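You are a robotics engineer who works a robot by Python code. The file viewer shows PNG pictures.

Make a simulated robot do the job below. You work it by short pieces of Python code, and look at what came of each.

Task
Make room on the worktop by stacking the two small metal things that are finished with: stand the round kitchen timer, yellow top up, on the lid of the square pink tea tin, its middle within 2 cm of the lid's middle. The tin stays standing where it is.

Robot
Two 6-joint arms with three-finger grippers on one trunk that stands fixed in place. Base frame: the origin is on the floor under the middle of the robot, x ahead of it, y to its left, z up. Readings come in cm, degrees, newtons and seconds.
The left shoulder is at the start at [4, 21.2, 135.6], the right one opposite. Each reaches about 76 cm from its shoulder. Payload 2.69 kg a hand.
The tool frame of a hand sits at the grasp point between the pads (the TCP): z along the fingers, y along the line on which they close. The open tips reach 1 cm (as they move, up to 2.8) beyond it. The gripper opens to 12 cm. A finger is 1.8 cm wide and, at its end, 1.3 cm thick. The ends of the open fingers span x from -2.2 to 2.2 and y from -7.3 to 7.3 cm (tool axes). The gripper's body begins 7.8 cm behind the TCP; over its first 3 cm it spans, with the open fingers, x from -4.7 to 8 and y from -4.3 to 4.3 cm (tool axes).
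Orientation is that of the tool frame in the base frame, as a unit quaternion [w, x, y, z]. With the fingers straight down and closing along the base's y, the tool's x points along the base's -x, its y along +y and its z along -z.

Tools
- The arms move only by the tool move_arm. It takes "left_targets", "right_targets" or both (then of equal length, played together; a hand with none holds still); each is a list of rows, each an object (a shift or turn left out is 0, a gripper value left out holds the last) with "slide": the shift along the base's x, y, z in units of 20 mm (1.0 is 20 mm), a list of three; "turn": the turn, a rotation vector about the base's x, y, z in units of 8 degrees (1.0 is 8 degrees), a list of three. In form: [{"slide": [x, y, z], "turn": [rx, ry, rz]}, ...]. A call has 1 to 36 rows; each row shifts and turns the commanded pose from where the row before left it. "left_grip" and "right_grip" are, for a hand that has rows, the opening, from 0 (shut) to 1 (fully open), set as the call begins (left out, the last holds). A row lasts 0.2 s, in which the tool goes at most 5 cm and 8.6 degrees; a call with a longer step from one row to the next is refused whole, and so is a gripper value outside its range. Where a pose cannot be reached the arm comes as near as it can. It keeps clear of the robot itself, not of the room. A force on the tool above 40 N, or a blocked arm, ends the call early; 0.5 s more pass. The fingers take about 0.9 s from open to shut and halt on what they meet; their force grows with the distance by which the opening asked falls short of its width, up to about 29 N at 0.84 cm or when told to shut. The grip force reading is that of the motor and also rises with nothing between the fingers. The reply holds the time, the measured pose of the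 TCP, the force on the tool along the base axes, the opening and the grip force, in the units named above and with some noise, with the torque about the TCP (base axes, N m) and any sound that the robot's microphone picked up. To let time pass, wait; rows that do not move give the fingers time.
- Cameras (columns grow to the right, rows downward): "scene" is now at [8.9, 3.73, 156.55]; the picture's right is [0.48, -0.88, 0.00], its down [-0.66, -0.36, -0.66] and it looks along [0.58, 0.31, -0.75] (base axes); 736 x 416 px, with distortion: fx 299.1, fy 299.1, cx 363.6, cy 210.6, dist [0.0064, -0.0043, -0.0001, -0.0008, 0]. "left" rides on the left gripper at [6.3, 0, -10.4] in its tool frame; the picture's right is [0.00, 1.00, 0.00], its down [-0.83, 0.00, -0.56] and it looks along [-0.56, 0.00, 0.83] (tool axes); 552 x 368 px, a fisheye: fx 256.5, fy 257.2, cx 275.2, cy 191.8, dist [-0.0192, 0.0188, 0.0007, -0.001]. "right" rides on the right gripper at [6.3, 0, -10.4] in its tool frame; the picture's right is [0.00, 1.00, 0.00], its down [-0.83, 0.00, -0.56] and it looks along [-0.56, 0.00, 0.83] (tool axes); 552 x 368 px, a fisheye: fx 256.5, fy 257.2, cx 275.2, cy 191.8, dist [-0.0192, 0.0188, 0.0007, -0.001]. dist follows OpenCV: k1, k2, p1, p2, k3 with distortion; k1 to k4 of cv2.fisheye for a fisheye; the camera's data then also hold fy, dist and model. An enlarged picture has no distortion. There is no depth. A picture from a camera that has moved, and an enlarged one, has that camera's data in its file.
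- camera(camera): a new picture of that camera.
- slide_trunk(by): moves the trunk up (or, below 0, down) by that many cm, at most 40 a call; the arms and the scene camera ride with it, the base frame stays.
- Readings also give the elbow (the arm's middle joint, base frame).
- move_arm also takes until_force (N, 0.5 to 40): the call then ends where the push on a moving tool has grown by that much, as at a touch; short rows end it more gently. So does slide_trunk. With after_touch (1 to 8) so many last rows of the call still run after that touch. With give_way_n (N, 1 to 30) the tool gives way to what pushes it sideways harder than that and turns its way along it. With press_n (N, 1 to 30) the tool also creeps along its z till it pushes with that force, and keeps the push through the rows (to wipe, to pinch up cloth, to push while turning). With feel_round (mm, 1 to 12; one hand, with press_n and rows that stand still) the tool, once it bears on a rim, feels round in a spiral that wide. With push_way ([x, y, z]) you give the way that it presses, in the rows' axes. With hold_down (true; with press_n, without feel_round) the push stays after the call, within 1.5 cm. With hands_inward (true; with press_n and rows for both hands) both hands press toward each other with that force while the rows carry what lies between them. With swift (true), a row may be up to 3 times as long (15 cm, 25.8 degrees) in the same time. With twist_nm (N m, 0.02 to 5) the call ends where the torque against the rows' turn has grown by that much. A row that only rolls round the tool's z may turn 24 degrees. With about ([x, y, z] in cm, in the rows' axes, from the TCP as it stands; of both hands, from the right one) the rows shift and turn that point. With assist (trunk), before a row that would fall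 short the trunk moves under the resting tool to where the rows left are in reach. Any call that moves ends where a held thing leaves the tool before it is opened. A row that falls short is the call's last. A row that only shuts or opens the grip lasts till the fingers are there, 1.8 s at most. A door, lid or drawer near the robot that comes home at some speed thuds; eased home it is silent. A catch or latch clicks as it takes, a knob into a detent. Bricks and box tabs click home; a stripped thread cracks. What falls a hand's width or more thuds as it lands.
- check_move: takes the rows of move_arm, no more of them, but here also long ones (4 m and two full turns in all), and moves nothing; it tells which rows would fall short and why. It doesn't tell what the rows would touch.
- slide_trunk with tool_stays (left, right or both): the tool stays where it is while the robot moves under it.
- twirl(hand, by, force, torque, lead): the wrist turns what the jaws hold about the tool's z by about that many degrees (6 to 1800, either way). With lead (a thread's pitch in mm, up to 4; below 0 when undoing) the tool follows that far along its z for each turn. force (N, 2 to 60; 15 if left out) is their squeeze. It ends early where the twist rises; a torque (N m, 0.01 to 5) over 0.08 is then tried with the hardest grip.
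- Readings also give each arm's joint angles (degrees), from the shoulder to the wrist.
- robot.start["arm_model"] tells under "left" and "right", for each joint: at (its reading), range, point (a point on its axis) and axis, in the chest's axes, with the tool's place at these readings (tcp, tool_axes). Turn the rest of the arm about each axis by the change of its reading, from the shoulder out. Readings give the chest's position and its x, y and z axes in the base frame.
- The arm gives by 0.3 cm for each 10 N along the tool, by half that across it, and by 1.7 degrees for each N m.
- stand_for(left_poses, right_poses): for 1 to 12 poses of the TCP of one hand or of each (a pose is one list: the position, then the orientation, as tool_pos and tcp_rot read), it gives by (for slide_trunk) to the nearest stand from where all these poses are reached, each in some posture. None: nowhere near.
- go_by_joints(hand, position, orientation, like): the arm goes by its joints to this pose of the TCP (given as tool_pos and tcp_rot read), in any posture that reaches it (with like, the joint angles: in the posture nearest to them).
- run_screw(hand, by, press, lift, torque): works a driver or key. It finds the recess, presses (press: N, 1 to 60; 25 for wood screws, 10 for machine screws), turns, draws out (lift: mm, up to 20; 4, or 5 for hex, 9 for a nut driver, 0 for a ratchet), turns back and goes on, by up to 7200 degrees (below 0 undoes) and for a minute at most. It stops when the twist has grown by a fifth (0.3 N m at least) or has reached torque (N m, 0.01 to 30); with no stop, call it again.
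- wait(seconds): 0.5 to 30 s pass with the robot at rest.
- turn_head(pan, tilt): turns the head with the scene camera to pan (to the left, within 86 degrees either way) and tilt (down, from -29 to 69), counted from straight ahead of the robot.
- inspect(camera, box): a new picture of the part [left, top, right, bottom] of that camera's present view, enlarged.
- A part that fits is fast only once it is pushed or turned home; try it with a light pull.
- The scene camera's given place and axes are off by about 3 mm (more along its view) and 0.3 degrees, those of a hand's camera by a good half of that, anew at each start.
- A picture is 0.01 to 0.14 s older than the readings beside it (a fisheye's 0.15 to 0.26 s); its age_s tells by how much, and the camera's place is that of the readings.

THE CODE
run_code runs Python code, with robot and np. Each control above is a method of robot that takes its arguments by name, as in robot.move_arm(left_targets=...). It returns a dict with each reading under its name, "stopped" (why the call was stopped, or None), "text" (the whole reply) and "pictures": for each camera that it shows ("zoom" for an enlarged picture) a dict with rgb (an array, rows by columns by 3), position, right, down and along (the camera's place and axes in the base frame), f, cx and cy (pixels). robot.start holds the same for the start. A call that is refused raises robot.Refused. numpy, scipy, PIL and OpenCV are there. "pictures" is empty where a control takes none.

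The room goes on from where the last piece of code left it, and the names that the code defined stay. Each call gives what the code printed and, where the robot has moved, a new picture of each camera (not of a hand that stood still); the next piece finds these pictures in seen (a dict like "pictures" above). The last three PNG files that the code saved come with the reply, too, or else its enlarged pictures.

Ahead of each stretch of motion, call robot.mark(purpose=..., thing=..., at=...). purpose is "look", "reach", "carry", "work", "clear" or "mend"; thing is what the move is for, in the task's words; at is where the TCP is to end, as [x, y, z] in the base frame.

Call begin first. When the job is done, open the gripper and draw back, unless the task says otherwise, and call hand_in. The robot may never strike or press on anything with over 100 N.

Request:
begin()

```text
The code runs in /workdir/runs/start0.
t: 0.0
left_tool_pos: [37.8, 38.99, 128.35]
left_tcp_rot: [0.0, -0.001, 1.0, 0.0]
left_force: [0.0, -0.7, -0.6]
left_ft_torque: [-0.01, -0.02, -0.03]
left_width: 11.99
left_grip_force: 0.2
left_joint angles: [-19.6, 144.9, 0.0, 93.0, 144.2, -67.8, 1.9]
left_elbow: [14.62, 38.08, 157.55]
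right_tool_pos: [55.24, -21.21, 113.6]
right_tcp_rot: [-0.001, 0.0, 1.0, 0.0]
right_force: [-1.1, -0.1, 0.1]
right_ft_torque: [0.0, 0.01, -0.01]
right_width: 12.01
right_grip_force: 0.1
right_joint angles: [69.7, 0.0, 0.0, 45.4, 0.0, -115.2, 0.0]
right_elbow: [32.53, -21.08, 128.16]
trunk travel left (down, up): [-48.3, 1.5]
chest position: [0.04, 0.02, 135.69]
chest axes: [[1.0, 0.0, -0.0002], [0.0, 1.0, -0.0001], [0.0002, 0.0001, 1.0]]
head pan, tilt: [28.4, 48.9]
at 0 s; pictures: scene, right, left
```

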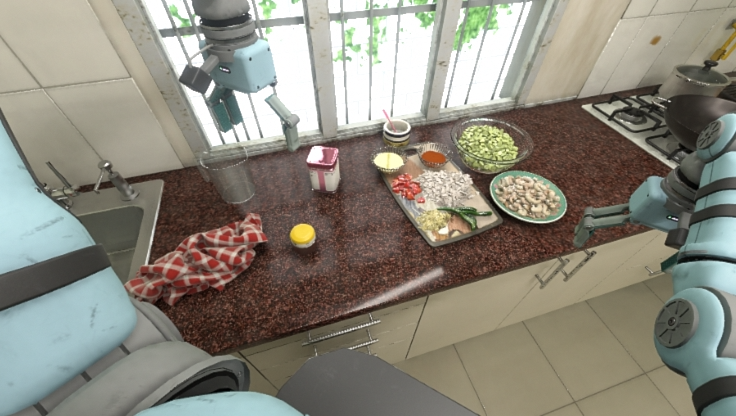

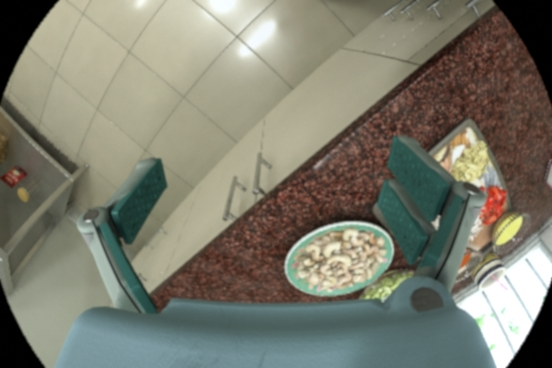

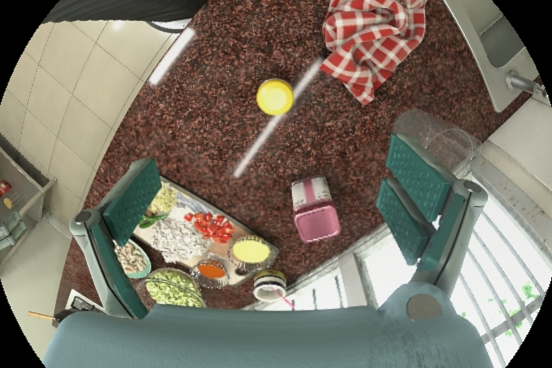

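```python
s=robot.start
print(s.keys())
for k,p in s['pictures'].items():
    print(k,{a:(b if a!='rgb' else b.shape) for a,b in p.items()})
from PIL import Image
Z={}
for name,cam,box in [('s_timer','scene',[272,206,332,266]),('s_tin','scene',[290,136,360,202]),('l_timer','left',[245,67,305,127]),('l_tin','left',[276,168,356,248])]:
    r=robot.inspect(camera=cam,box=box)
    p=r['pictures']['zoom'];Z[name]=p
    print(name,{a:(b if a!='rgb' else b.shape) for a,b in p.items()})
    Image.fromarray(p['rgb']).save(name+'.png')
```

```text
dict_keys(['stopped', 'text', 't', 'left_tool_pos', 'left_tcp_rot', 'left_force', 'left_ft_torque', 'left_width', 'left_grip_force', 'left_joint angles', 'left_elbow', 'right_tool_pos', 'right_tcp_rot', 'right_force', 'right_ft_torque', 'right_width', 'right_grip_force', 'right_joint angles', 'right_elbow', 'trunk travel left (down, up)', 'chest position', 'chest axes', 'head pan, tilt', 'pictures', 'arm_model'])
scene {'position': array([  8.9 ,   3.73, 156.55]), 'right': array([ 0.4755, -0.8797,  0.    ]), 'down': array([-0.6626, -0.3582, -0.6577]), 'along': array([ 0.5786,  0.3127, -0.7533]), 'f': 299.1, 'cx': 363.6, 'cy': 210.6, 'fy': 299.1, 'dist': array([ 0.0064, -0.0043, -0.0001, -0.0008,  0.    ]), 'model': 'radial', 'age_s': 0.026, 'rgb': (416, 736, 3)}
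right {'position': array([ 49.14, -21.17, 124.01]), 'right': array([-0.0062,  1.    , -0.    ]), 'down': array([0.8313, 0.0052, 0.5558]), 'along': array([ 0.5558,  0.0034, -0.8313]), 'f': 256.5, 'cx': 275.2, 'cy': 191.8, 'fy': 257.2, 'dist': array([-0.0192,  0.0188,  0.0007, -0.001 ]), 'model': 'fisheye', 'age_s': 0.242, 'rgb': (368, 552, 3)}
left {'position': array([ 31.37,  38.94, 138.7 ]), 'right': array([ 3.5e-03,  1.0e+00, -9.0e-04]), 'down': array([ 0.8303, -0.0024,  0.5573]), 'along': array([ 0.5572, -0.0026, -0.8303]), 'f': 256.5, 'cx': 275.2, 'cy': 191.8, 'fy': 257.2, 'dist': array([-0.0192,  0.0188,  0.0007, -0.001 ]), 'model': 'fisheye', 'age_s': 0.218, 'rgb': (368, 552, 3)}
s_timer {'position': array([  8.9 ,   3.73, 156.55]), 'right': array([ 0.4755, -0.8797,  0.    ]), 'down': array([-0.6626, -0.3582, -0.6577]), 'along': array([ 0.5786,  0.3127, -0.7533]), 'f': 2074.6, 'cx': 794.4, 'cy': 31.7, 'age_s': 0.026, 'rgb': (416, 736, 3)}
s_tin {'position': array([  8.9 ,   3.73, 156.55]), 'right': array([ 0.4755, -0.8797,  0.    ]), 'down': array([-0.6626, -0.3582, -0.6577]), 'along': array([ 0.5786,  0.3127, -0.7533]), 'f': 1886.9, 'cx': 611.2, 'cy': 470.1, 'age_s': 0.026, 'rgb': (416, 736, 3)}
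l_timer {'position': array([ 31.37,  38.94, 138.7 ]), 'right': array([ 3.5e-03,  1.0e+00, -9.0e-04]), 'down': array([ 0.8303, -0.0024,  0.5573]), 'along': array([ 0.5572, -0.0026, -0.8303]), 'f': 2013.6, 'cx': 277.3, 'cy': 1071.2, 'age_s': 0.218, 'rgb': (552, 552, 3)}
l_tin {'position': array([ 31.37,  38.94, 138.7 ]), 'right': array([ 3.5e-03,  1.0e+00, -9.0e-04]), 'down': array([ 0.8303, -0.0024,  0.5573]), 'along': array([ 0.5572, -0.0026, -0.8303]), 'f': 1676.5, 'cx': -5.3, 'cy': 163.1, 'age_s': 0.218, 'rgb': (552, 552, 3)}
at 0 s; pictures: s_tin.png, l_timer.png, l_tin.png
```

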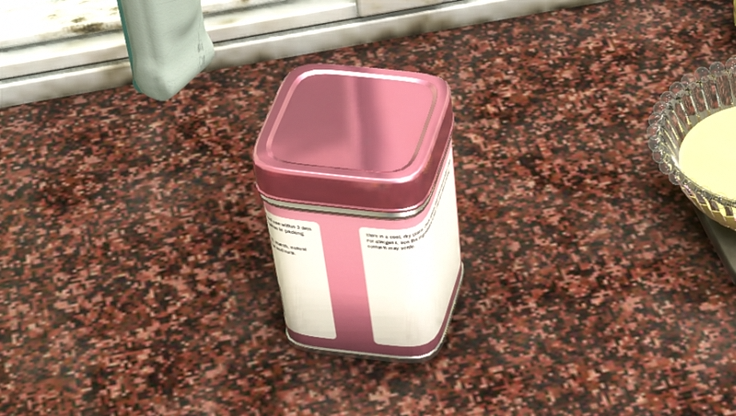

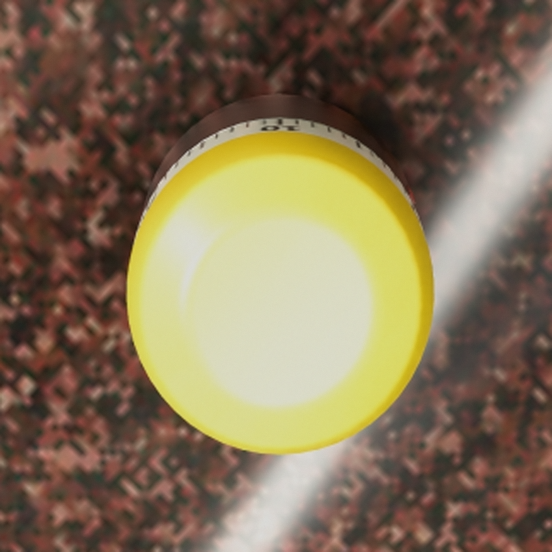

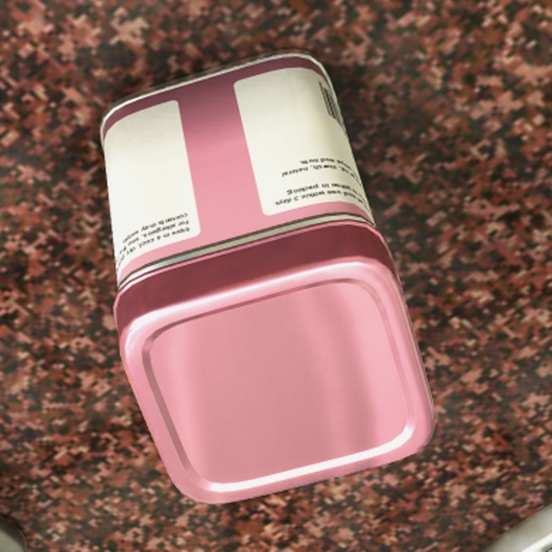

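View /workdir/runs/start0/s_timer.png

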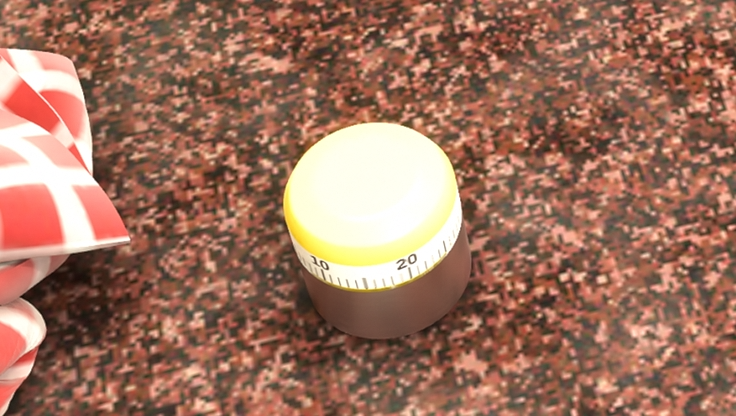

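```python
def ray(p,u,v):
    d=p['along']+p['right']*(u-p['cx'])/p['f']+p['down']*(v-p['cy'])/p.get('fy',p['f'])
    return np.array(p['position']),d/np.linalg.norm(d)
def tri(*rs):
    A=np.zeros((3,3));b=np.zeros(3)
    for o,d in rs:
        M=np.eye(3)-np.outer(d,d);A+=M;b+=M@o
    x=np.linalg.solve(A,b)
    return x.round(2),[round(float(np.linalg.norm(np.cross(x-o,d))),2) for o,d in rs]
def proj(p,X):
    X=np.atleast_2d(X)-p['position']
    return np.c_[p['cx']+p['f']*(X@p['right'])/(X@p['along']),p['cy']+p['f']*(X@p['down'])/(X@p['along'])]
def onz(p,u,v,z):
    o,d=ray(p,u,v);return o+d*(z-o[2])/d[2]
print('timer top',tri(ray(Z['s_timer'],371,176),ray(Z['l_timer'],280,312)))
print('lid',tri(ray(Z['s_tin'],353,121),ray(Z['l_tin'],281,384)))
print('label bottom corner1',tri(ray(Z['s_tin'],335,339),ray(Z['l_tin'],234,82)))
print('label bottom corner2',tri(ray(Z['s_tin'],374,344),ray(Z['l_tin'],178,100)))
print('label top corner1',tri(ray(Z['s_tin'],320,224),ray(Z['l_tin'],263,216)))
print('label top corner2',tri(ray(Z['s_tin'],359,227),ray(Z['l_tin'],201,235)))
print('tin foot',tri(ray(Z['s_tin'],355,357),ray(Z['l_tin'],202,71)))
```

```text
timer top (array([41.4 , 38.85, 96.6 ]), [0.17, 0.17])
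lid (array([ 64.17,  47.17, 101.58]), [0.07, 0.07])
label bottom corner1 (array([59.96, 46.67, 91.4 ]), [0.04, 0.04])
label bottom corner2 (array([60.71, 44.89, 91.27]), [0.01, 0.01])
label top corner1 (array([60.2 , 46.69, 98.63]), [0.03, 0.03])
label top corner2 (array([60.76, 44.89, 98.78]), [0.02, 0.02])
tin foot (array([60.1 , 45.72, 90.48]), [0.05, 0.05])
at 0 s; pictures: none, as the robot has not moved
```

```python
import cv2
from scipy.optimize import least_squares
def circ(c,r,z,n=200):
    a=np.linspace(0,2*np.pi,n);return np.c_[c[0]+r*np.cos(a),c[1]+r*np.sin(a),np.full(n,z)]
# lower edge of the dial band, seen in both views
pts=[('s_timer',[(296,252),(310,274),(335,287),(365,292),(395,288),(425,273),(450,250),(462,222)]),
     ('l_timer',[(150,197),(175,162),(210,134),(250,120),(285,117),(320,124),(360,143),(395,176)])]
def res(x,pts):
    out=[]
    for n,ps in pts:
        for u,v in ps:
            P=onz(Z[n],u,v,x[3]);out.append(np.hypot(*(P[:2]-x[:2]))-x[2])
    return out
f=least_squares(res,[41.4,38.8,3,94],args=(pts,));print(f.x,np.round(f.fun,2))
cx,cy,r,zb=f.x
ims=[]
for n in ['s_timer','l_timer']:
    im=Z[n]['rgb'].copy()
    for z,rr,col in [(90.3,r,(0,255,0)),(zb,r,(0,0,255)),(95.3,r,(255,0,255)),(96.3,r*.62,(255,0,0))]:
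        cv2.polylines(im,[proj(Z[n],circ((cx,cy),rr,z)).round().astype(np.int32)],True,col,1)
    Image.fromarray(im).save('o_'+n+'.png')
for n,ps in [('s_tin',[(296,67),(447,80),(420,185),(254,164)]),('l_tin',[(122,330),(385,262),(434,450),(190,500)])]:
    P=np.array([onz(Z[n],u,v,101.5) for u,v in ps]);print(P.round(2),P.mean(0))
```

```text
[41.2966584  38.85350111  3.21620638 94.23853291] [-0.15 -0.05 -0.04 -0.    0.03 -0.02  0.01  0.01 -0.07 -0.02  0.04  0.05
  0.06  0.05  0.05  0.04]
[[ 66.46  51.9  101.5 ]
 [ 69.02  45.05 101.5 ]
 [ 61.98  42.11 101.5 ]
 [ 59.65  49.48 101.5 ]] [ 64.27746621  47.13357615 101.5       ]
[[ 62.1   42.45 101.5 ]
 [ 59.68  49.67 101.5 ]
 [ 66.8   52.05 101.5 ]
 [ 68.88  44.81 101.5 ]] [ 64.36592111  47.24450648 101.5       ]
at 0 s; pictures: o_s_timer.png, o_l_timer.png
```

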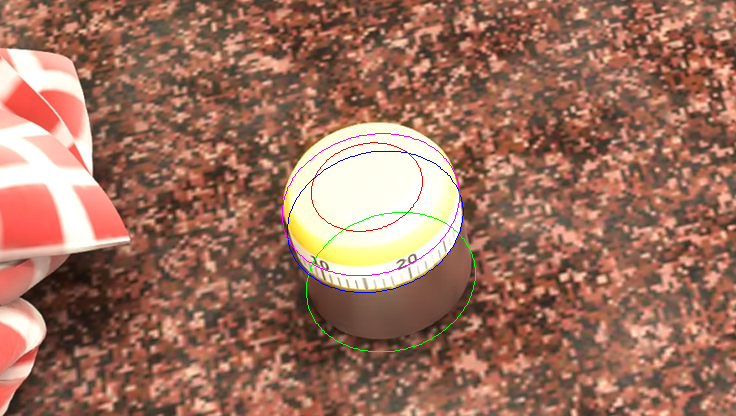

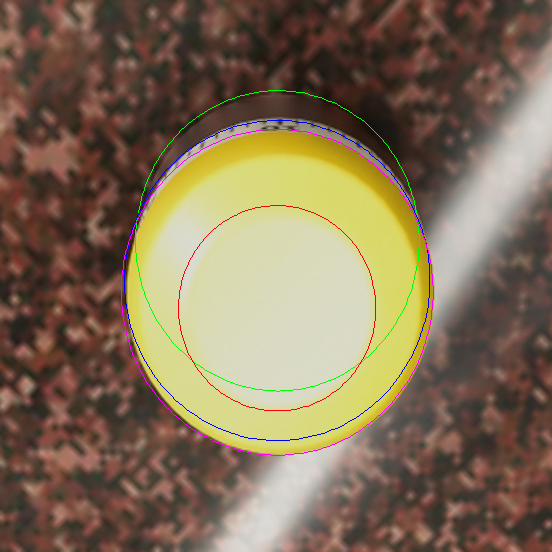

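```python
from scipy.spatial.transform import Rotation as R
print(s['arm_model']['left'])
def q2R(q): return R.from_quat([q[1],q[2],q[3],q[0]])
def R2q(r): x=r.as_quat(); return [float(x[3]),*map(float,x[:3])]
R0=q2R([0,0,1,0])
def ori(yaw,tilt): return R.from_euler('z',yaw,degrees=True)*R.from_euler('y',-tilt,degrees=True)*R0
for yaw in (0,20,40):
  for tilt in (0,15,25,35,45):
    q=R2q(ori(yaw,tilt))
    r=robot.stand_for(left_poses=[[41.4,38.9,94]+q,[41.4,38.9,103]+q,[64.3,47.2,109]+q,[64.3,47.2,105]+q])
    print(yaw,tilt,ori(yaw,tilt).apply([0,0,1]).round(2),r['text'])
sc=s['pictures']['scene']
for nm,uv in dict(cloth=(267,241),cloth2=(260,217),glass=(238,193),wall=(300,147),wall2=(360,136),bowl=(389,166),edge=(230,348),edge2=(430,292)).items(): print(nm,onz(sc,*uv,90.5).round(1))
```

```text
{'at': [-19.58, 144.9, 0.0, 93.01, 144.19, -67.82, 1.91], 'range': [[-66.0, 170.0], [-23.0, 147.0], [0.0, 0.0], [2.0, 144.0], [-164.0, 164.0], [-115.0, 115.0], [-172.0, 172.0]], 'point': [[3.97, 14.72, 0.01], [3.97, 21.19, 0.01], [6.38, 26.24, 6.79], [14.62, 38.04, 21.68], [22.6, 39.4, 20.9], [37.65, 38.91, 14.81], [37.66, 38.92, 9.31]], 'axis': [[0.0, -1.0, -0.0001], [0.9422, 0.0, -0.335], [0.0, 0.0, 0.0], [-0.1926, 0.8182, -0.5417], [-0.9265, 0.0302, 0.3751], [-0.0329, -0.9995, -0.0009], [-0.0026, -0.0008, 1.0]], 'slides': [False, False, False, False, False, False, False], 'tcp': [37.7, 38.93, -7.23], 'tool_axes': [[-1.0, -0.0003, -0.0026], [-0.0003, 1.0, 0.0008], [0.0026, 0.0008, -1.0]]}
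0 0 [ 0.  0. -1.] by: None
0 15 [ 0.26  0.   -0.97] by: None
0 25 [ 0.42  0.   -0.91] by: None
0 35 [ 0.57  0.   -0.82] by: None
0 45 [ 0.71  0.   -0.71] by: None
20 0 [ 0.  0. -1.] by: None
20 15 [ 0.24  0.09 -0.97] by: None
20 25 [ 0.4   0.14 -0.91] by: None
20 35 [ 0.54  0.2  -0.82] by: None
20 45 [ 0.66  0.24 -0.71] by: -10.0
40 0 [ 0.  0. -1.] by: None
40 15 [ 0.2   0.17 -0.97] by: None
40 25 [ 0.32  0.27 -0.91] by: None
40 35 [ 0.44  0.37 -0.82] by: None
40 45 [ 0.54  0.45 -0.71] by: None
cloth [37.7 48.9 90.5]
cloth2 [43.3 56.2 90.5]
glass [47.5 68.7 90.5]
wall [75.5 65.7 90.5]
wall2 [91.6 50.  90.5]
bowl [81.3 33.1 90.5]
edge [12.8 37.6 90.5]
edge2 [44.6  5.1 90.5]
at 0 s; pictures: scene
```

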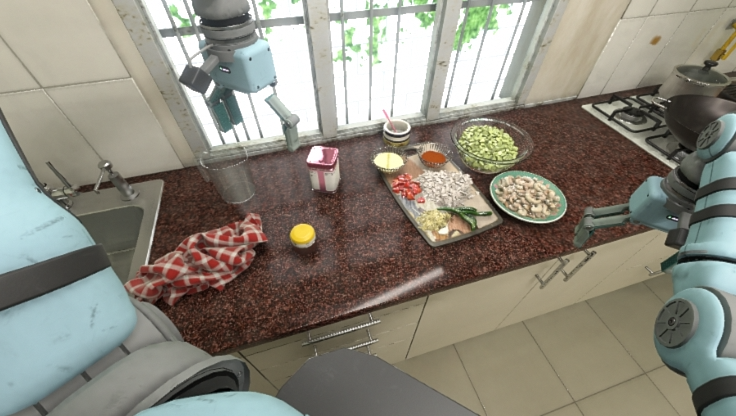

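```python
M=s['arm_model']['left']
at=np.array(M['at']);rng=np.array(M['range']);pt=np.array(M['point']);ax=np.array(M['axis'])
chest=np.array(s['chest position'])
idx=[0,1,3,4,5,6]
def fk(q,dz=0,full=False):
    Rm=np.eye(3);t=np.zeros(3);P=[]
    for i in range(7):
        P.append(Rm@pt[i]+t+chest+[0,0,dz])
        if i==2: continue
        r=R.from_rotvec(ax[i]/np.linalg.norm(ax[i])*np.radians(q[i]-at[i])).as_matrix()
        t=t+Rm@(pt[i]-r@pt[i]);Rm=Rm@r
    p=Rm@np.array(M['tcp'])+t+chest+[0,0,dz];Rt=R.from_matrix(Rm@np.array(M['tool_axes']).T)
    return (p,Rt,np.array(P)) if full else (p,Rt)
def ik(p,Rt,q0,dz=0):
    def f(x):
        q=np.zeros(7);q[idx]=x;a,b=fk(q,dz);return np.r_[a-p,(b*Rt.inv()).as_rotvec()*20]
    o=least_squares(f,np.clip(np.array(q0,float)[idx],rng[idx,0]+.01,rng[idx,1]-.01),bounds=(rng[idx,0],rng[idx,1]),max_nfev=60)
    q=np.zeros(7);q[idx]=o.x;return q,np.linalg.norm(o.fun)
rs=np.random.RandomState(0)
def allik(p,Rt,dz=0,n=12):
    out=[]
    for k in range(n):
        q,e=ik(np.array(p),Rt,at if k==0 else rng[:,0]+rs.rand(7)*(rng[:,1]-rng[:,0]),dz)
        if e<.05 and not any(np.abs(q-o).max()<2 for o in out): out.append(q)
    return out
print('start',[q.round(0).tolist() for q in allik(s['left_tool_pos'],R0)])
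for yaw,tilt in [(20,45),(20,50),(20,55)]:
    for nm,p in [('pick',[41.4,38.9,94.3]),('place',[64.3,47.2,105.4])]:
        print(yaw,tilt,nm,[(q.round(0).tolist(),fk(q,0,True)[2][3].round(0).tolist()) for q in allik(p,ori(yaw,tilt))])
```

```text
start [[-20.0, 145.0, 0.0, 93.0, 144.0, -68.0, 2.0]]
20 45 pick [([-9.0, 29.0, 0.0, 106.0, 6.0, -56.0, 34.0], [3.0, 36.0, 110.0])]
20 45 place [([54.0, 24.0, 0.0, 37.0, 13.0, -48.0, 1.0], [27.0, 33.0, 122.0])]
20 50 pick [([-11.0, 28.0, 0.0, 106.0, -0.0, -50.0, 37.0], [2.0, 35.0, 110.0])]
20 50 place [([48.0, 25.0, 0.0, 44.0, 13.0, -45.0, 4.0], [26.0, 33.0, 120.0])]
20 55 pick [([-14.0, 26.0, 0.0, 105.0, -7.0, -43.0, 41.0], [1.0, 34.0, 110.0])]
20 55 place [([44.0, 25.0, 0.0, 49.0, 13.0, -40.0, 6.0], [24.0, 34.0, 119.0])]
at 0 s; pictures: none, as the robot has not moved
```

```python
import itertools
for dz,yaw,tilt in itertools.product((0,-12),(-15,0,10),(40,50,60)):
    q,e=ik(np.array([64.3,47.2,105.4]),ori(yaw,tilt),[10,140,0,50,140,-40,0],dz)
    if e<1: print('high',dz,yaw,tilt,q.round(0),round(e,2))
for tilt in (40,43,45,48):
    for yaw in (15,23):
        for z in (104.5,108.5):
            q,e=ik(np.array([64.3,47.2,z]),ori(yaw,tilt),[50,24,0,40,13,-45,0]);print(tilt,yaw,z,q.round(0),round(e,2))
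for yaw in (10,20):
    Rg=ori(yaw,45);pre=np.array([41.4,38.9,94.3])-Rg.apply([0,0,1])*10+[0,0,5]
    qp,e=ik(pre,Rg,[-9,29,0,106,6,-56,34]);print(pre,qp.round(0),e)
    for a in np.linspace(0,1,9):
        p,Rt,P=fk(at+(qp-at)*a,0,True);print(round(a,2),p.round(0),Rt.apply([0,0,1]).round(2),'elbow',P[3].round(0),'wrist',P[5].round(0))
```

```text
high 0 0 60 [ 47.  31.   0.  35.  60. -36. -46.] 0.0
high 0 10 60 [ 41.  28.   0.  47.  35. -33. -17.] 0.0
high -12 0 50 [-66. 146.   0.  55.  50.  18. 100.] 0.91
high -12 0 60 [-66. 144.   0.  63.  98.  20.  50.] 0.84
high -12 10 50 [-65. 147.   0.  59.  56.  10. 101.] 1.0
high -12 10 60 [-66. 147.   0.  66. 135.  15.  22.] 0.1
40 15 104.5 [ 67.  25.   0.  12.  19. -42. -14.] 0.11
40 15 108.5 [ 62.  26.   0.  32.  17. -56.  -8.] 0.0
40 23 104.5 [ 65.  23.   0.  17.   8. -44.   2.] 0.0
40 23 108.5 [ 61.  24.   0.  34.   9. -57.   4.] 0.0
43 15 104.5 [ 58.  25.   0.  27.  20. -46. -10.] 0.0
43 15 108.5 [ 57.  26.   0.  39.  19. -56.  -7.] 0.0
43 23 104.5 [ 57.  23.   0.  30.   9. -47.   4.] 0.0
43 23 108.5 [ 57.  24.   0.  41.   9. -57.   6.] 0.0
45 15 104.5 [ 55.  26.   0.  32.  21. -45.  -9.] 0.0
45 15 108.5 [ 54.  27.   0.  43.  19. -55.  -6.] 0.0
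45 23 104.5 [ 54.  23.   0.  35.   9. -46.   6.] 0.0
45 23 108.5 [ 54.  24.   0.  44.   9. -56.   7.] 0.0
48 15 104.5 [ 51.  26.   0.  38.  21. -44.  -7.] 0.0
48 15 108.5 [ 51.  27.   0.  47.  20. -53.  -4.] 0.0
48 23 104.5 [ 51.  23.   0.  40.   9. -45.   7.] 0.0
48 23 108.5 [ 51.  25.   0.  49.   9. -54.   8.] 0.0
[ 34.4363576   37.67212196 106.37106781] [-42.  90.   0. 139.   4. -56.  95.] 0.41145234649627094
0.0 [ 38.  39. 128.] [ 0.  0. -1.] elbow [ 15.  38. 157.] wrist [ 38.  39. 150.]
0.12 [ 35.  43. 123.] [-0.07  0.14 -0.99] elbow [ 15.  41. 155.] wrist [ 37.  40. 145.]
0.25 [ 34.  47. 119.] [-0.08  0.27 -0.96] elbow [ 15.  43. 152.] wrist [ 35.  41. 140.]
0.38 [ 33.  49. 115.] [-0.03  0.36 -0.93] elbow [ 14.  45. 149.] wrist [ 33.  41. 135.]
0.5 [ 32.  49. 111.] [ 0.07  0.41 -0.91] elbow [ 13.  47. 146.] wrist [ 31.  40. 131.]
0.62 [ 33.  48. 108.] [ 0.21  0.4  -0.89] elbow [ 12.  49. 143.] wrist [ 28.  39. 128.]
0.75 [ 33.  45. 106.] [ 0.37  0.35 -0.86] elbow [ 10.  50. 140.] wrist [ 25.  38. 125.]
0.88 [ 34.  42. 105.] [ 0.54  0.25 -0.8 ] elbow [  8.  50. 137.] wrist [ 22.  36. 123.]
1.0 [ 35.  37. 106.] [ 0.69  0.14 -0.71] elbow [  6.  51. 134.] wrist [ 19.  34. 122.]
[ 34.75536976  36.48155237 106.37106781] [-20.  53.   0. 141.  12. -79.  59.] 3.00223768260609e-14
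0.0 [ 38.  39. 128.] [ 0.  0. -1.] elbow [ 15.  38. 157.] wrist [ 38.  39. 150.]
0.12 [ 34.  43. 123.] [-0.08  0.06 -1.  ] elbow [ 13.  42. 154.] wrist [ 36.  42. 145.]
0.25 [ 31.  46. 118.] [-0.11  0.11 -0.99] elbow [ 12.  46. 149.] wrist [ 34.  43. 140.]
0.38 [ 30.  47. 113.] [-0.08  0.16 -0.98] elbow [ 10.  49. 144.] wrist [ 31.  43. 135.]
0.5 [ 29.  46. 109.] [ 0.01  0.19 -0.98] elbow [  8.  50. 139.] wrist [ 29.  42. 130.]
0.62 [ 30.  44. 105.] [ 0.15  0.21 -0.97] elbow [  6.  50. 134.] wrist [ 27.  40. 127.]
0.75 [ 31.  42. 104.] [ 0.32  0.21 -0.92] elbow [  4.  50. 128.] wrist [ 24.  37. 124.]
0.88 [ 33.  39. 104.] [ 0.5   0.21 -0.84] elbow [  2.  48. 123.] wrist [ 22.  34. 123.]
1.0 [ 35.  36. 106.] [ 0.66  0.24 -0.71] elbow [  1.  45. 118.] wrist [ 20.  31. 122.]
at 0 s; pictures: none, as the robot has not moved
```

```python
for name,cam,box in [('s_area','scene',[120,130,400,310]),('l_area','left',[230,0,490,220])]:
    r=robot.inspect(camera=cam,box=box)
    p=r['pictures']['zoom'];Z[name]=p
    Image.fromarray(p['rgb']).save(name+'.png')
```

```text
at 0 s; pictures: s_area.png, l_area.png
```

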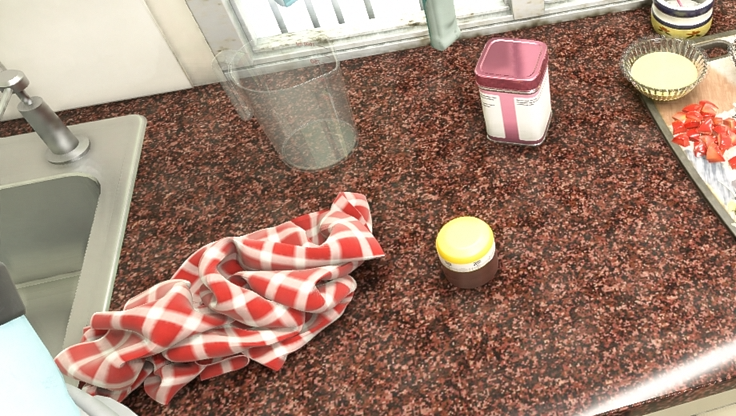

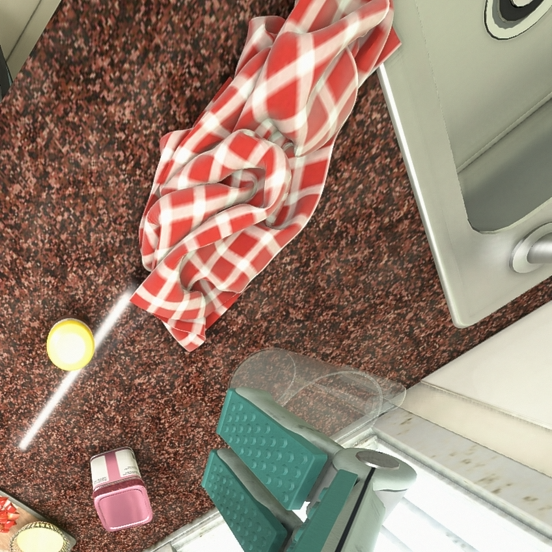

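```python
print('cloth corner',tri(ray(Z['s_area'],384,254),ray(Z['l_area'],132,299)))
for uv in [(141,262),(141,220),(160,137)]: print(onz(Z['l_area'],*uv,92).round(1))
print('sink corner',tri(ray(Z['s_area'],144,117),ray(Z['l_area'],458,326)))
T=np.array([41.4,38.9]);L=np.array([64.3,47.2])
Rg=ori(24,45);zt=Rg.apply([0,0,1])
G=np.r_[T,94.3]
pre=G-zt*9+[0,0,3]
qp,e=ik(pre,Rg,[-9,29,0,106,6,-56,34]);print(pre,qp.round(0),e)
for a in np.linspace(0,1,11):
    p,Rt,P=fk(at+(qp-at)*a,0,True);print(round(a,2),p.round(0),Rt.apply([0,0,1]).round(2),'tips',(p+Rt.apply([[0,7.3,1],[0,-7.3,1]])).round(0).tolist(),'elbow',P[3].round(0))
q=R2q(Rg)
print(robot.stand_for(left_poses=[list(map(float,pre))+q,list(map(float,G))+q,[44,40,106]+q,[64.3,47.2,108.5]+q,[64.3,47.2,104.8]+q])['text'])
for t in (45,47,50):
  for y in (20,24):
    q=R2q(ori(y,t));print(t,y,robot.stand_for(left_poses=[[64.3,47.2,104.8]+q])['text'],robot.stand_for(left_poses=[list(map(float,G))+q])['text'],robot.stand_for(left_poses=[list(map(float,pre))+q])['text'])
```

```text
cloth corner (array([36.11, 46.46, 94.37]), [0.27, 0.27])
[32.  47.7 92. ]
[27.9 47.2 92. ]
[21.1 48.4 92. ]
sink corner (array([39.63, 92.  , 91.89]), [0.15, 0.15])
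[ 35.58623231  36.31154385 103.66396103] [-16.  39.   0. 136.   5. -81.  49.] 4.863825252741839e-12
0.0 [ 38.  39. 128.] [ 0.  0. -1.] tips [[38.0, 46.0, 127.0], [38.0, 32.0, 127.0]] elbow [ 15.  38. 157.]
0.1 [ 35.  43. 124.] [-0.06  0.04 -1.  ] tips [[35.0, 50.0, 123.0], [35.0, 36.0, 123.0]] elbow [ 13.  42. 154.]
0.2 [ 32.  45. 119.] [-0.08  0.07 -0.99] tips [[32.0, 53.0, 119.0], [32.0, 38.0, 118.0]] elbow [ 12.  46. 150.]
0.3 [ 31.  47. 115.] [-0.08  0.1  -0.99] tips [[31.0, 54.0, 115.0], [30.0, 40.0, 113.0]] elbow [ 10.  48. 146.]
0.4 [ 30.  47. 110.] [-0.03  0.13 -0.99] tips [[30.0, 55.0, 110.0], [29.0, 40.0, 109.0]] elbow [  9.  50. 141.]
0.5 [ 30.  46. 107.] [ 0.05  0.15 -0.99] tips [[30.0, 54.0, 107.0], [29.0, 39.0, 105.0]] elbow [  7.  51. 136.]
0.6 [ 30.  45. 104.] [ 0.16  0.16 -0.97] tips [[31.0, 52.0, 104.0], [30.0, 38.0, 102.0]] elbow [  5.  50. 131.]
0.7 [ 32.  43. 102.] [ 0.29  0.17 -0.94] tips [[32.0, 50.0, 102.0], [32.0, 36.0, 100.0]] elbow [  4.  49. 126.]
0.8 [ 33.  40. 101.] [ 0.42  0.19 -0.89] tips [[33.0, 47.0, 101.0], [35.0, 33.0, 99.0]] elbow [  2.  47. 121.]
0.9 [ 35.  38. 102.] [ 0.55  0.23 -0.81] tips [[33.0, 45.0, 102.0], [37.0, 31.0, 100.0]] elbow [  1.  43. 117.]
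1.0 [ 36.  36. 104.] [ 0.65  0.29 -0.71] tips [[33.0, 43.0, 103.0], [39.0, 30.0, 103.0]] elbow [  0.  40. 113.]
by: None
45 20 by: -10.0 by: 0.0 by: 0.0
45 24 by: -10.0 by: 0.0 by: 0.0
47 20 by: -10.0 by: 0.0 by: 0.0
47 24 by: -10.0 by: 0.0 by: 0.0
50 20 by: -10.0 by: 0.0 by: 0.0
50 24 by: -10.0 by: 0.0 by: 0.0
at 0 s; pictures: scene
```

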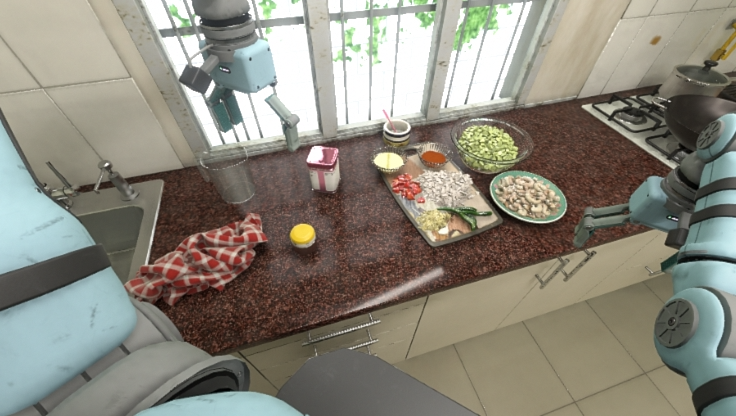

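```python
def rows_to(p0,Ra,way):
    rows=[];p=np.array(p0,float)
    for p1,Rb in way:
        rows.append({'slide':((np.array(p1)-p)/2).tolist(),'turn':(np.degrees((Rb*Ra.inv()).as_rotvec())/8).tolist()});p=np.array(p1,float);Ra=Rb
    return rows
p0=s['left_tool_pos'];Ra=q2R(s['left_tcp_rot'])
for t in (45,50):
    Rg=ori(24,t)
    print(t,robot.check_move(left_targets=rows_to(p0,Ra,[(pre,Rg),(G,Rg),([46,40.5,105],Rg),([64.3,47.2,108.5],Rg),([64.3,47.2,104.8],Rg)]))['text'])
    print(t,robot.check_move(left_targets=rows_to(p0,Ra,[([64.3,47.2,104.8],Rg)]))['text'])
```

```text
45 left hand would fall short: row 1, 2, 3, 4, 5 (row 1: joint 1 at its end (1 is at the shoulder); short by 0.9 cm and 2.0 degrees; another posture of the arm reaches the last pose; with assist the robot looks for a place from which the rows are in reach)
45 left hand would fall short: row 1 (row 1: joint 2 at its end (1 is at the shoulder); short by 14.9 cm and 21.0 degrees; another posture of the arm reaches the last pose; with assist the robot looks for a place from which the rows are in reach)
50 left hand would fall short: row 1, 2, 3, 4, 5 (row 1: joint 1 at its end (1 is at the shoulder); short by 1.8 cm and 4.0 degrees; another posture of the arm reaches the last pose; with assist the robot looks for a place from which the rows are in reach)
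50 left hand would fall short: row 1 (row 1: joint 2 at its end (1 is at the shoulder); short by 13.4 cm and 20.0 degrees; another posture of the arm reaches the last pose; with assist the robot looks for a place from which the rows are in reach)
at 0 s; pictures: scene
```

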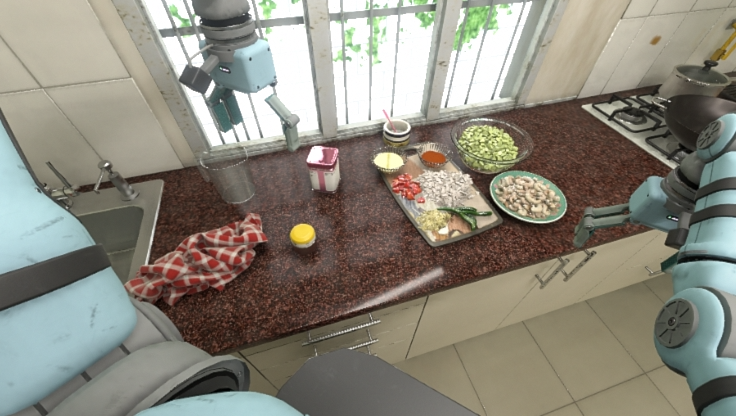

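```python
Rg=ori(24,45)
robot.mark(purpose='reach',thing='kitchen timer',at=[float(v) for v in pre])
r=robot.go_by_joints(hand='left',position=[float(v) for v in pre],orientation=R2q(Rg),like=[float(v) for v in qp])
print(r['text'])
```

```text
t: 2.9
left_tool_pos: [35.57, 36.21, 103.56]
left_tcp_rot: [0.373, -0.193, 0.904, 0.08]
left_force: [0.3, 0.1, -0.1]
left_ft_torque: [0.01, 0.0, -0.02]
left_width: 11.99
left_grip_force: 0.1
left_joint angles: [-16.0, 38.6, 0.0, 136.4, 5.1, -81.7, 48.9]
left_elbow: [0.02, 39.49, 112.82]
right_tool_pos: [55.26, -21.2, 113.59]
right_tcp_rot: [-0.001, 0.0, 1.0, 0.0]
right_force: [0.6, -0.3, -0.2]
right_ft_torque: [-0.06, 0.02, -0.01]
right_width: 12.01
right_grip_force: 0.2
right_joint angles: [69.8, 0.0, 0.0, 45.2, -0.1, -115.0, 0.0]
right_elbow: [32.53, -21.08, 128.16]
trunk travel left (down, up): [-48.3, 1.5]
chest position: [0.04, -0.01, 135.69]
chest axes: [[1.0, 0.0, -0.0002], [0.0, 1.0, 0.0001], [0.0002, -0.0001, 1.0]]
head pan, tilt: [28.4, 48.9]
at 3 s; pictures: scene, left
```

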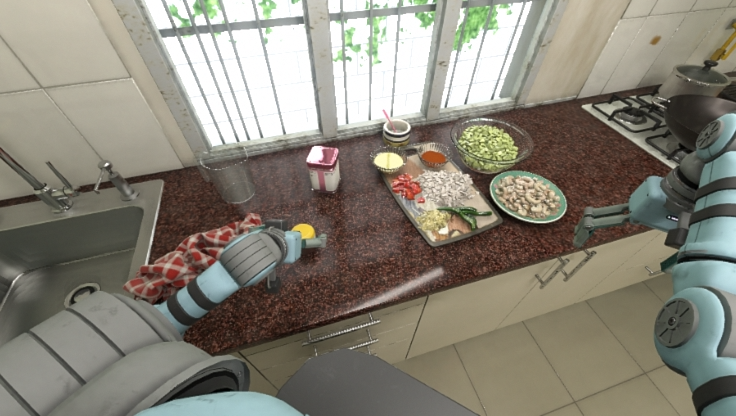

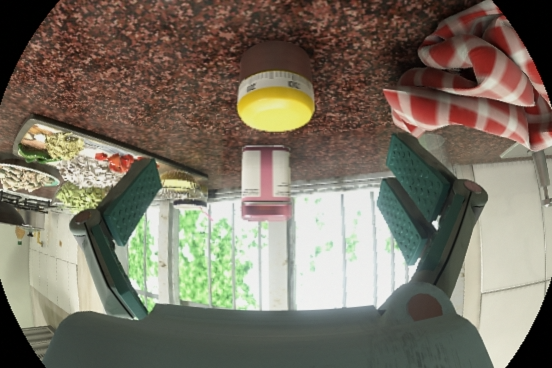

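```python
cur=r
for name,cam,box in [('l2_timer','left',[220,30,330,140]),('l2_tin','left',[220,136,312,228]),('s_hand','scene',[220,195,360,305])]:
    p=robot.inspect(camera=cam,box=box)['pictures']['zoom'];Z[name]=p
    im=p['rgb'].copy()
    if name=='l2_timer':
        for z,rr,col in [(90.5,3.1,(0,255,0)),(94.3,3.15,(0,0,255)),(96.6,1.9,(255,0,0))]:
            cv2.polylines(im,[proj(p,circ(T,rr,z)).round().astype(np.int32)],True,col,1)
    if name=='l2_tin':
        for z,rr,col in [(90.5,4,(0,255,0)),(101.55,4,(0,0,255))]:
            cv2.polylines(im,[proj(p,circ(L,rr,z)).round().astype(np.int32)],True,col,1)
    Image.fromarray(im).save(name+'.png')
print(Z['l2_timer']['position'])
print(robot.check_move(left_targets=rows_to(cur['left_tool_pos'],q2R(cur['left_tcp_rot']),[(G,Rg),([46,40.5,105],Rg),([64.3,47.2,108.5],Rg),([64.3,47.2,104.8],Rg)]))['text'])
```

```text
[ 24.72  31.46 106.49]
every row is in reach
at 3 s; pictures: scene, l2_timer.png, l2_tin.png, s_hand.png
```

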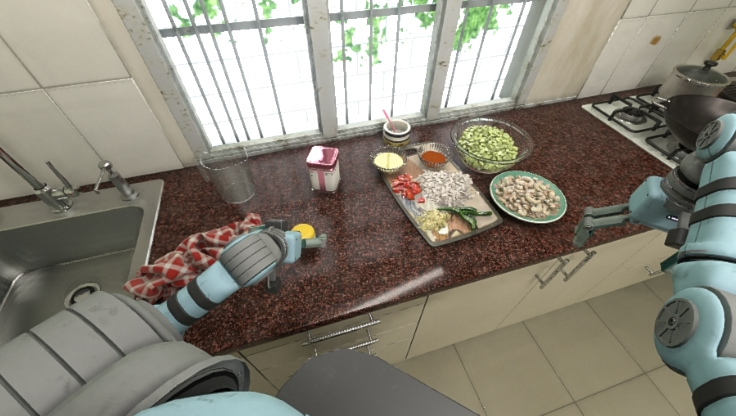

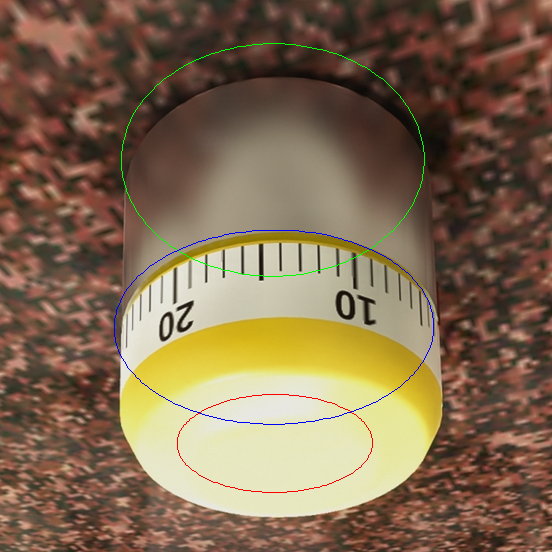

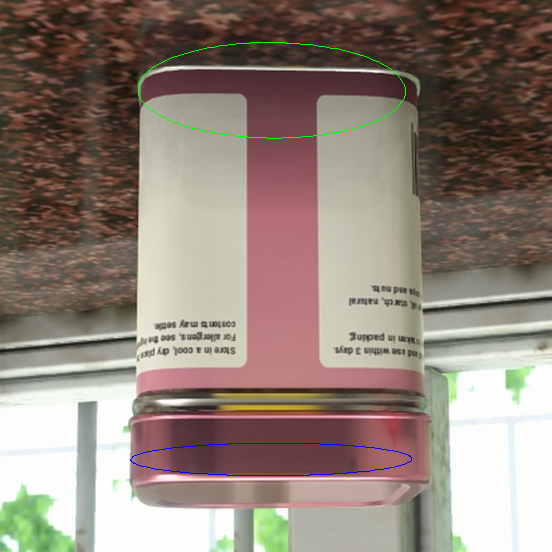

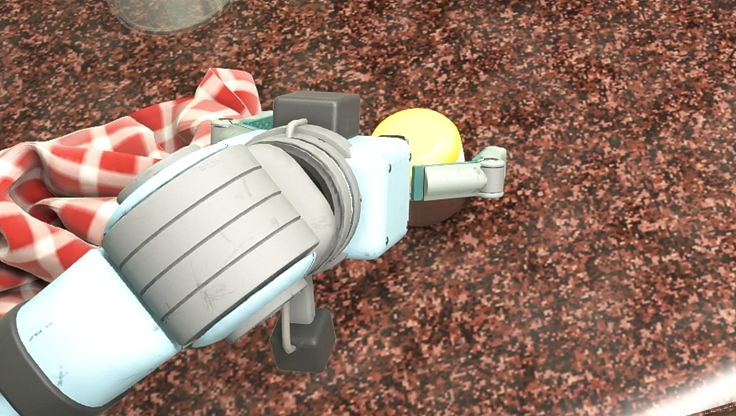

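```python
A,B,C=Z['s_tin'],Z['l_tin'],Z['l2_tin']
for nm,a,b,c in [('lb1',(337,340),(234,82),(317,95)),('lb2',(374,344),(178,100),(247,94)),('lt1',(320,223),(263,216),(319,367)),('lt2',(359,227),(201,235),(247,367)),('foot',(355,357),(202,71),(281,68))]:
    print(nm,tri(ray(A,*a),ray(B,*b),ray(C,*c)),tri(ray(B,*b),ray(C,*c)),tri(ray(A,*a),ray(C,*c)))
print('lid',tri(ray(A,353,121),ray(B,281,384),ray(C,281,492)),tri(ray(B,281,384),ray(C,281,492)),tri(ray(A,353,121),ray(C,281,492)))
pts3=pts+[('l2_timer',[(130,304),(160,272),(200,248),(240,236),(280,233),(320,237),(360,249),(400,273),(430,304)])]
for ps in (pts3,pts3[1:]):
    f=least_squares(res,[41.4,38.8,3,94],args=(ps,));print(f.x.round(2),np.abs(f.fun).max())
print('top',tri(ray(Z['s_timer'],371,176),ray(Z['l_timer'],280,312),ray(Z['l2_timer'],281,462)))
print('bottom front',tri(ray(Z['l_timer'],240,99),ray(Z['l2_timer'],295,77)),tri(ray(Z['s_timer'],370,337),ray(Z['l2_timer'],270,77)))
```

```text
lb1 (array([59.51, 46.44, 92.13]), [0.32, 0.12, 0.22]) (array([59.35, 46.53, 92.34]), [0.0, 0.0]) (array([59.34, 46.28, 92.26]), [0.26, 0.26])
lb2 (array([60.15, 44.69, 92.14]), [0.29, 0.09, 0.21]) (array([60.02, 44.77, 92.34]), [0.02, 0.02]) (array([59.98, 44.54, 92.26]), [0.24, 0.24])
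lt1 (array([59.52, 46.42, 99.55]), [0.31, 0.1, 0.23]) (array([59.36, 46.52, 99.71]), [0.03, 0.03]) (array([59.43, 46.32, 99.61]), [0.27, 0.27])
lt2 (array([60.16, 44.7 , 99.56]), [0.29, 0.08, 0.22]) (array([60.03, 44.79, 99.72]), [0.04, 0.04]) (array([60.05, 44.59, 99.62]), [0.25, 0.25])
foot (array([59.46, 45.43, 91.52]), [0.32, 0.16, 0.2]) (array([59.31, 45.52, 91.75]), [0.04, 0.04]) (array([59.24, 45.22, 91.7 ]), [0.24, 0.24])
lid (array([ 63.42,  46.91, 102.41]), [0.33, 0.1, 0.26]) (array([ 63.19,  47.  , 102.57]), [0.05, 0.05]) (array([ 63.42,  46.85, 102.44]), [0.29, 0.29])
[41.22 38.81  3.22 94.59] 0.24600363506748568
[40.99 38.86  3.02 94.61] 0.0918176513307607
top (array([41.31, 38.86, 96.87]), [0.25, 0.14, 0.15])
bottom front (array([38.14, 38.  , 91.44]), [0.1, 0.1]) (array([38.3 , 37.45, 91.49]), [0.04, 0.04])
at 3 s; pictures: none, as the robot has not moved
```

```python
T=np.array([41.12,38.85]);L=np.array([63.4,46.95]);zl=102.4;zw=91.4
hd=np.array([np.cos(np.radians(24)),np.sin(np.radians(24))])
G=np.r_[T-0.6*hd,95.0]
def path_rows(P):
    return [{'slide':(d/2).tolist()} for d in np.diff(np.array(P),axis=0)]
def ease(n): 
    u=np.linspace(0,1,n+1);return u*u*(3-2*u)
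P=pre+np.outer(ease(8),G-pre)
robot.mark(purpose='reach',thing='kitchen timer',at=G.tolist())
cur=robot.move_arm(left_targets=path_rows(P),left_grip=0.78)
def show(r):
    for k in r:
        if k.startswith('left') or k in('stopped','t') or 'sound' in k: print(k,r[k])
show(cur)
for name,cam,box in [('l3','left',[130,60,430,300]),('s3','scene',[245,195,365,285])]:
    p=robot.inspect(camera=cam,box=box)['pictures']['zoom'];Z[name]=p;Image.fromarray(p['rgb']).save(name+'.png')
```

```text
stopped None
t 4.8
left_tool_pos [40.61, 38.57, 95.11]
left_tcp_rot [0.373, -0.193, 0.904, 0.08]
left_force [0.3, 0.6, -0.6]
left_ft_torque [-0.01, 0.04, -0.01]
left_width 9.39
left_grip_force 0.0
left_joint angles [-9.4, 27.8, 0.0, 110.2, 1.4, -61.6, 38.3]
left_elbow [2.61, 35.19, 109.36]
left joints allow a turn about the tool's z of [210.0, -130.0]
at 5 s; pictures: scene, left, l3.png, s3.png
```

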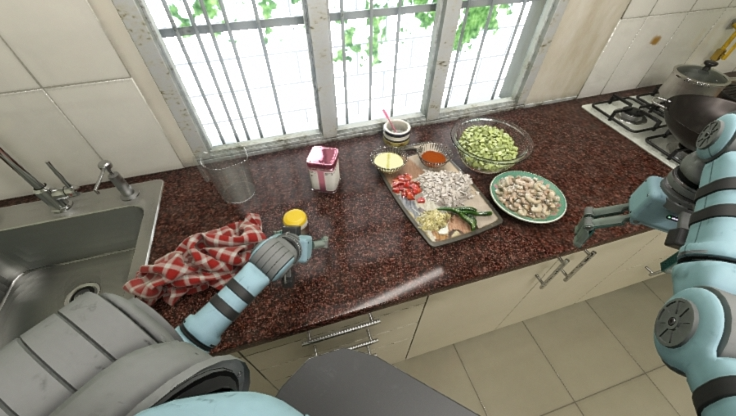

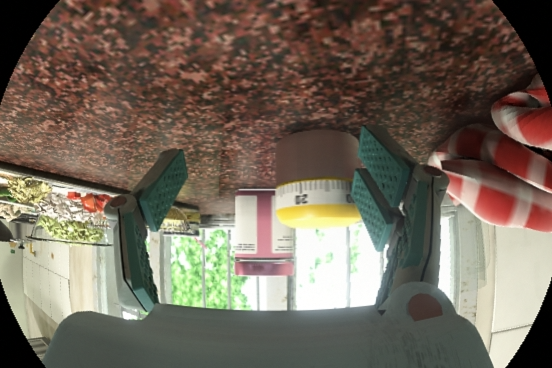

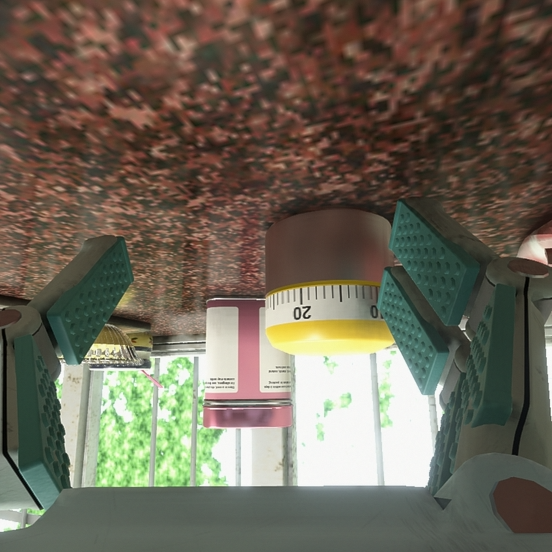

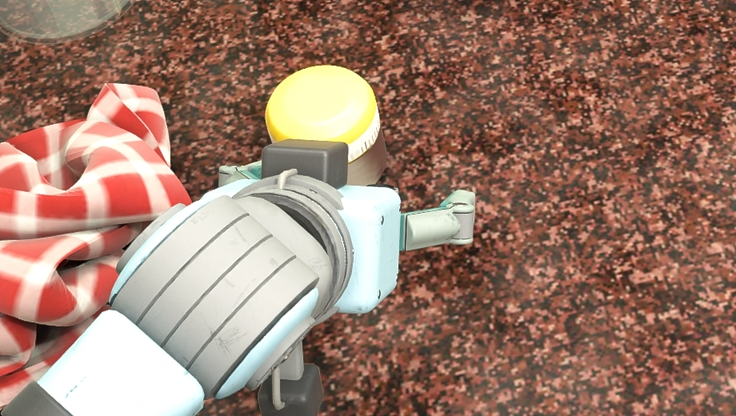

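```python
print(cur['text'])
for name,cam,box in [('l4_tin','left',[215,180,315,280]),('l4','left',[260,118,380,238]),('s4','scene',[264,192,324,252])]:
    p=robot.inspect(camera=cam,box=box)['pictures']['zoom'];Z[name]=p;Image.fromarray(p['rgb']).save(name+'.png')
```

```text
t: 4.8
left_tool_pos: [40.61, 38.57, 95.11]
left_tcp_rot: [0.373, -0.193, 0.904, 0.08]
left_force: [0.3, 0.6, -0.6]
left_ft_torque: [-0.01, 0.04, -0.01]
left_width: 9.39
left_grip_force: 0.0
left_joint angles: [-9.4, 27.8, 0.0, 110.2, 1.4, -61.6, 38.3]
left_elbow: [2.61, 35.19, 109.36]
right_tool_pos: [55.27, -21.19, 113.58]
right_tcp_rot: [-0.001, 0.0, 1.0, 0.0]
right_force: [0.4, -0.4, 0.0]
right_ft_torque: [0.01, -0.02, 0.01]
right_width: 12.01
right_grip_force: 0.0
right_joint angles: [69.8, 0.0, 0.0, 45.2, 0.0, -115.0, 0.0]
right_elbow: [32.53, -21.08, 128.16]
left joints allow a turn about the tool's z of: [210.0, -130.0]
trunk travel left (down, up): [-48.3, 1.5]
chest position: [0.05, 0.02, 135.69]
chest axes: [[1.0, 0.0, -0.0003], [0.0, 1.0, -0.0002], [0.0003, 0.0002, 1.0]]
head pan, tilt: [28.4, 48.9]
at 5 s; pictures: l4_tin.png, l4.png, s4.png
```

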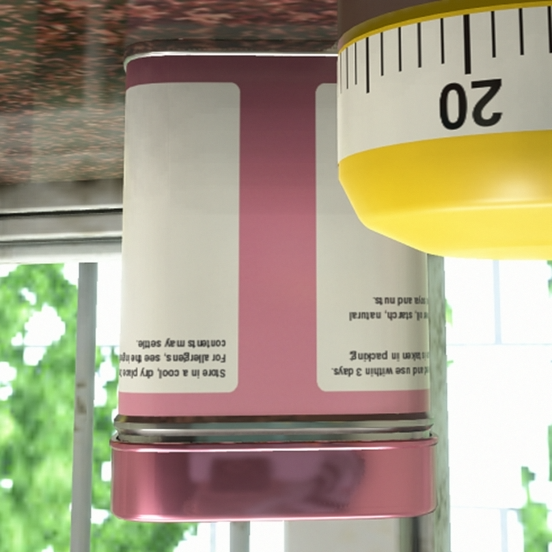

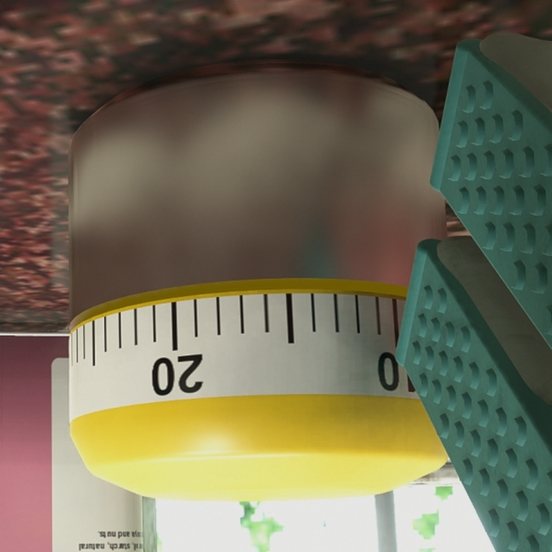

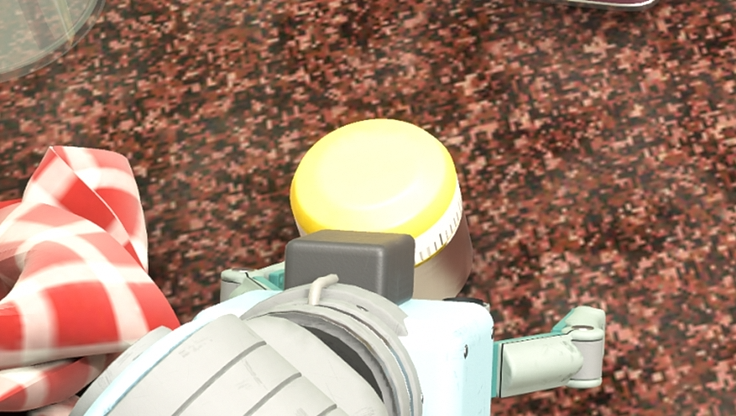

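```python
d=onz(Z['s4'],374,171,96.9)-onz(Z['s_timer'],371,176,96.9);print('scene shift',d,T+d[:2])
p=Z['l4']
a=ray(p,69,400)[1][:2];b=ray(p,450,440)[1][:2]
a1,a2=np.arctan2(a[1],a[0]),np.arctan2(b[1],b[0]);print(np.degrees([a1,a2]))
for rr in (3.02,3.1):
    D=rr/np.sin(abs(a2-a1)/2);print(rr,p['position'][:2]+D*np.array([np.cos((a1+a2)/2),np.sin((a1+a2)/2)]))
print(p['position'])
T2=T+d[:2]
im=p['rgb'].copy()
for z,rr,col in [(91.4,3.0,(0,255,0)),(94.6,3.05,(0,0,255)),(97,1.7,(255,0,0))]:
    cv2.polylines(im,[proj(p,circ(T2,rr,z)).round().astype(np.int32)],True,col,1)
Image.fromarray(im).save('o4.png')
D4=Z['l4_tin']
for nm,b,c,e in [('lb1',(234,82),(317,95),(315,84)),('lb2',(178,100),(247,94),(240,82)),('lt1',(263,216),(319,367),(317,391)),('lt2',(201,235),(247,367),(238,392)),('foot',(202,71),(281,68),(278,53))]:
    print(nm,tri(ray(B,*b),ray(C,*c),ray(D4,*e)),tri(ray(C,*c),ray(D4,*e)))
```

```text
scene shift [2.98134099 4.57875585 0.        ] [44.10134099 43.42875585]
[24.18410333 43.55109125]
3.02 [44.58789942 43.82545944]
3.1 [44.98281066 44.09050472]
[29.68 33.82 97.83]
lb1 (array([59.62, 46.64, 91.97]), [0.07, 0.25, 0.21]) (array([61.92, 47.66, 91.29]), [0.01, 0.01])
lb2 (array([60.32, 44.89, 91.94]), [0.09, 0.26, 0.23]) (array([62.85, 45.87, 91.2 ]), [0.01, 0.01])
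lt1 (array([59.66, 46.65, 99.39]), [0.1, 0.26, 0.23]) (array([61.68, 47.57, 99.25]), [0.01, 0.01])
lt2 (array([60.33, 44.91, 99.39]), [0.11, 0.26, 0.23]) (array([62.37, 45.72, 99.26]), [0.0, 0.0])
foot (array([59.63, 45.65, 91.3 ]), [0.07, 0.29, 0.25]) (array([62.48, 46.79, 90.4 ]), [0.03, 0.03])
at 5 s; pictures: o4.png
```

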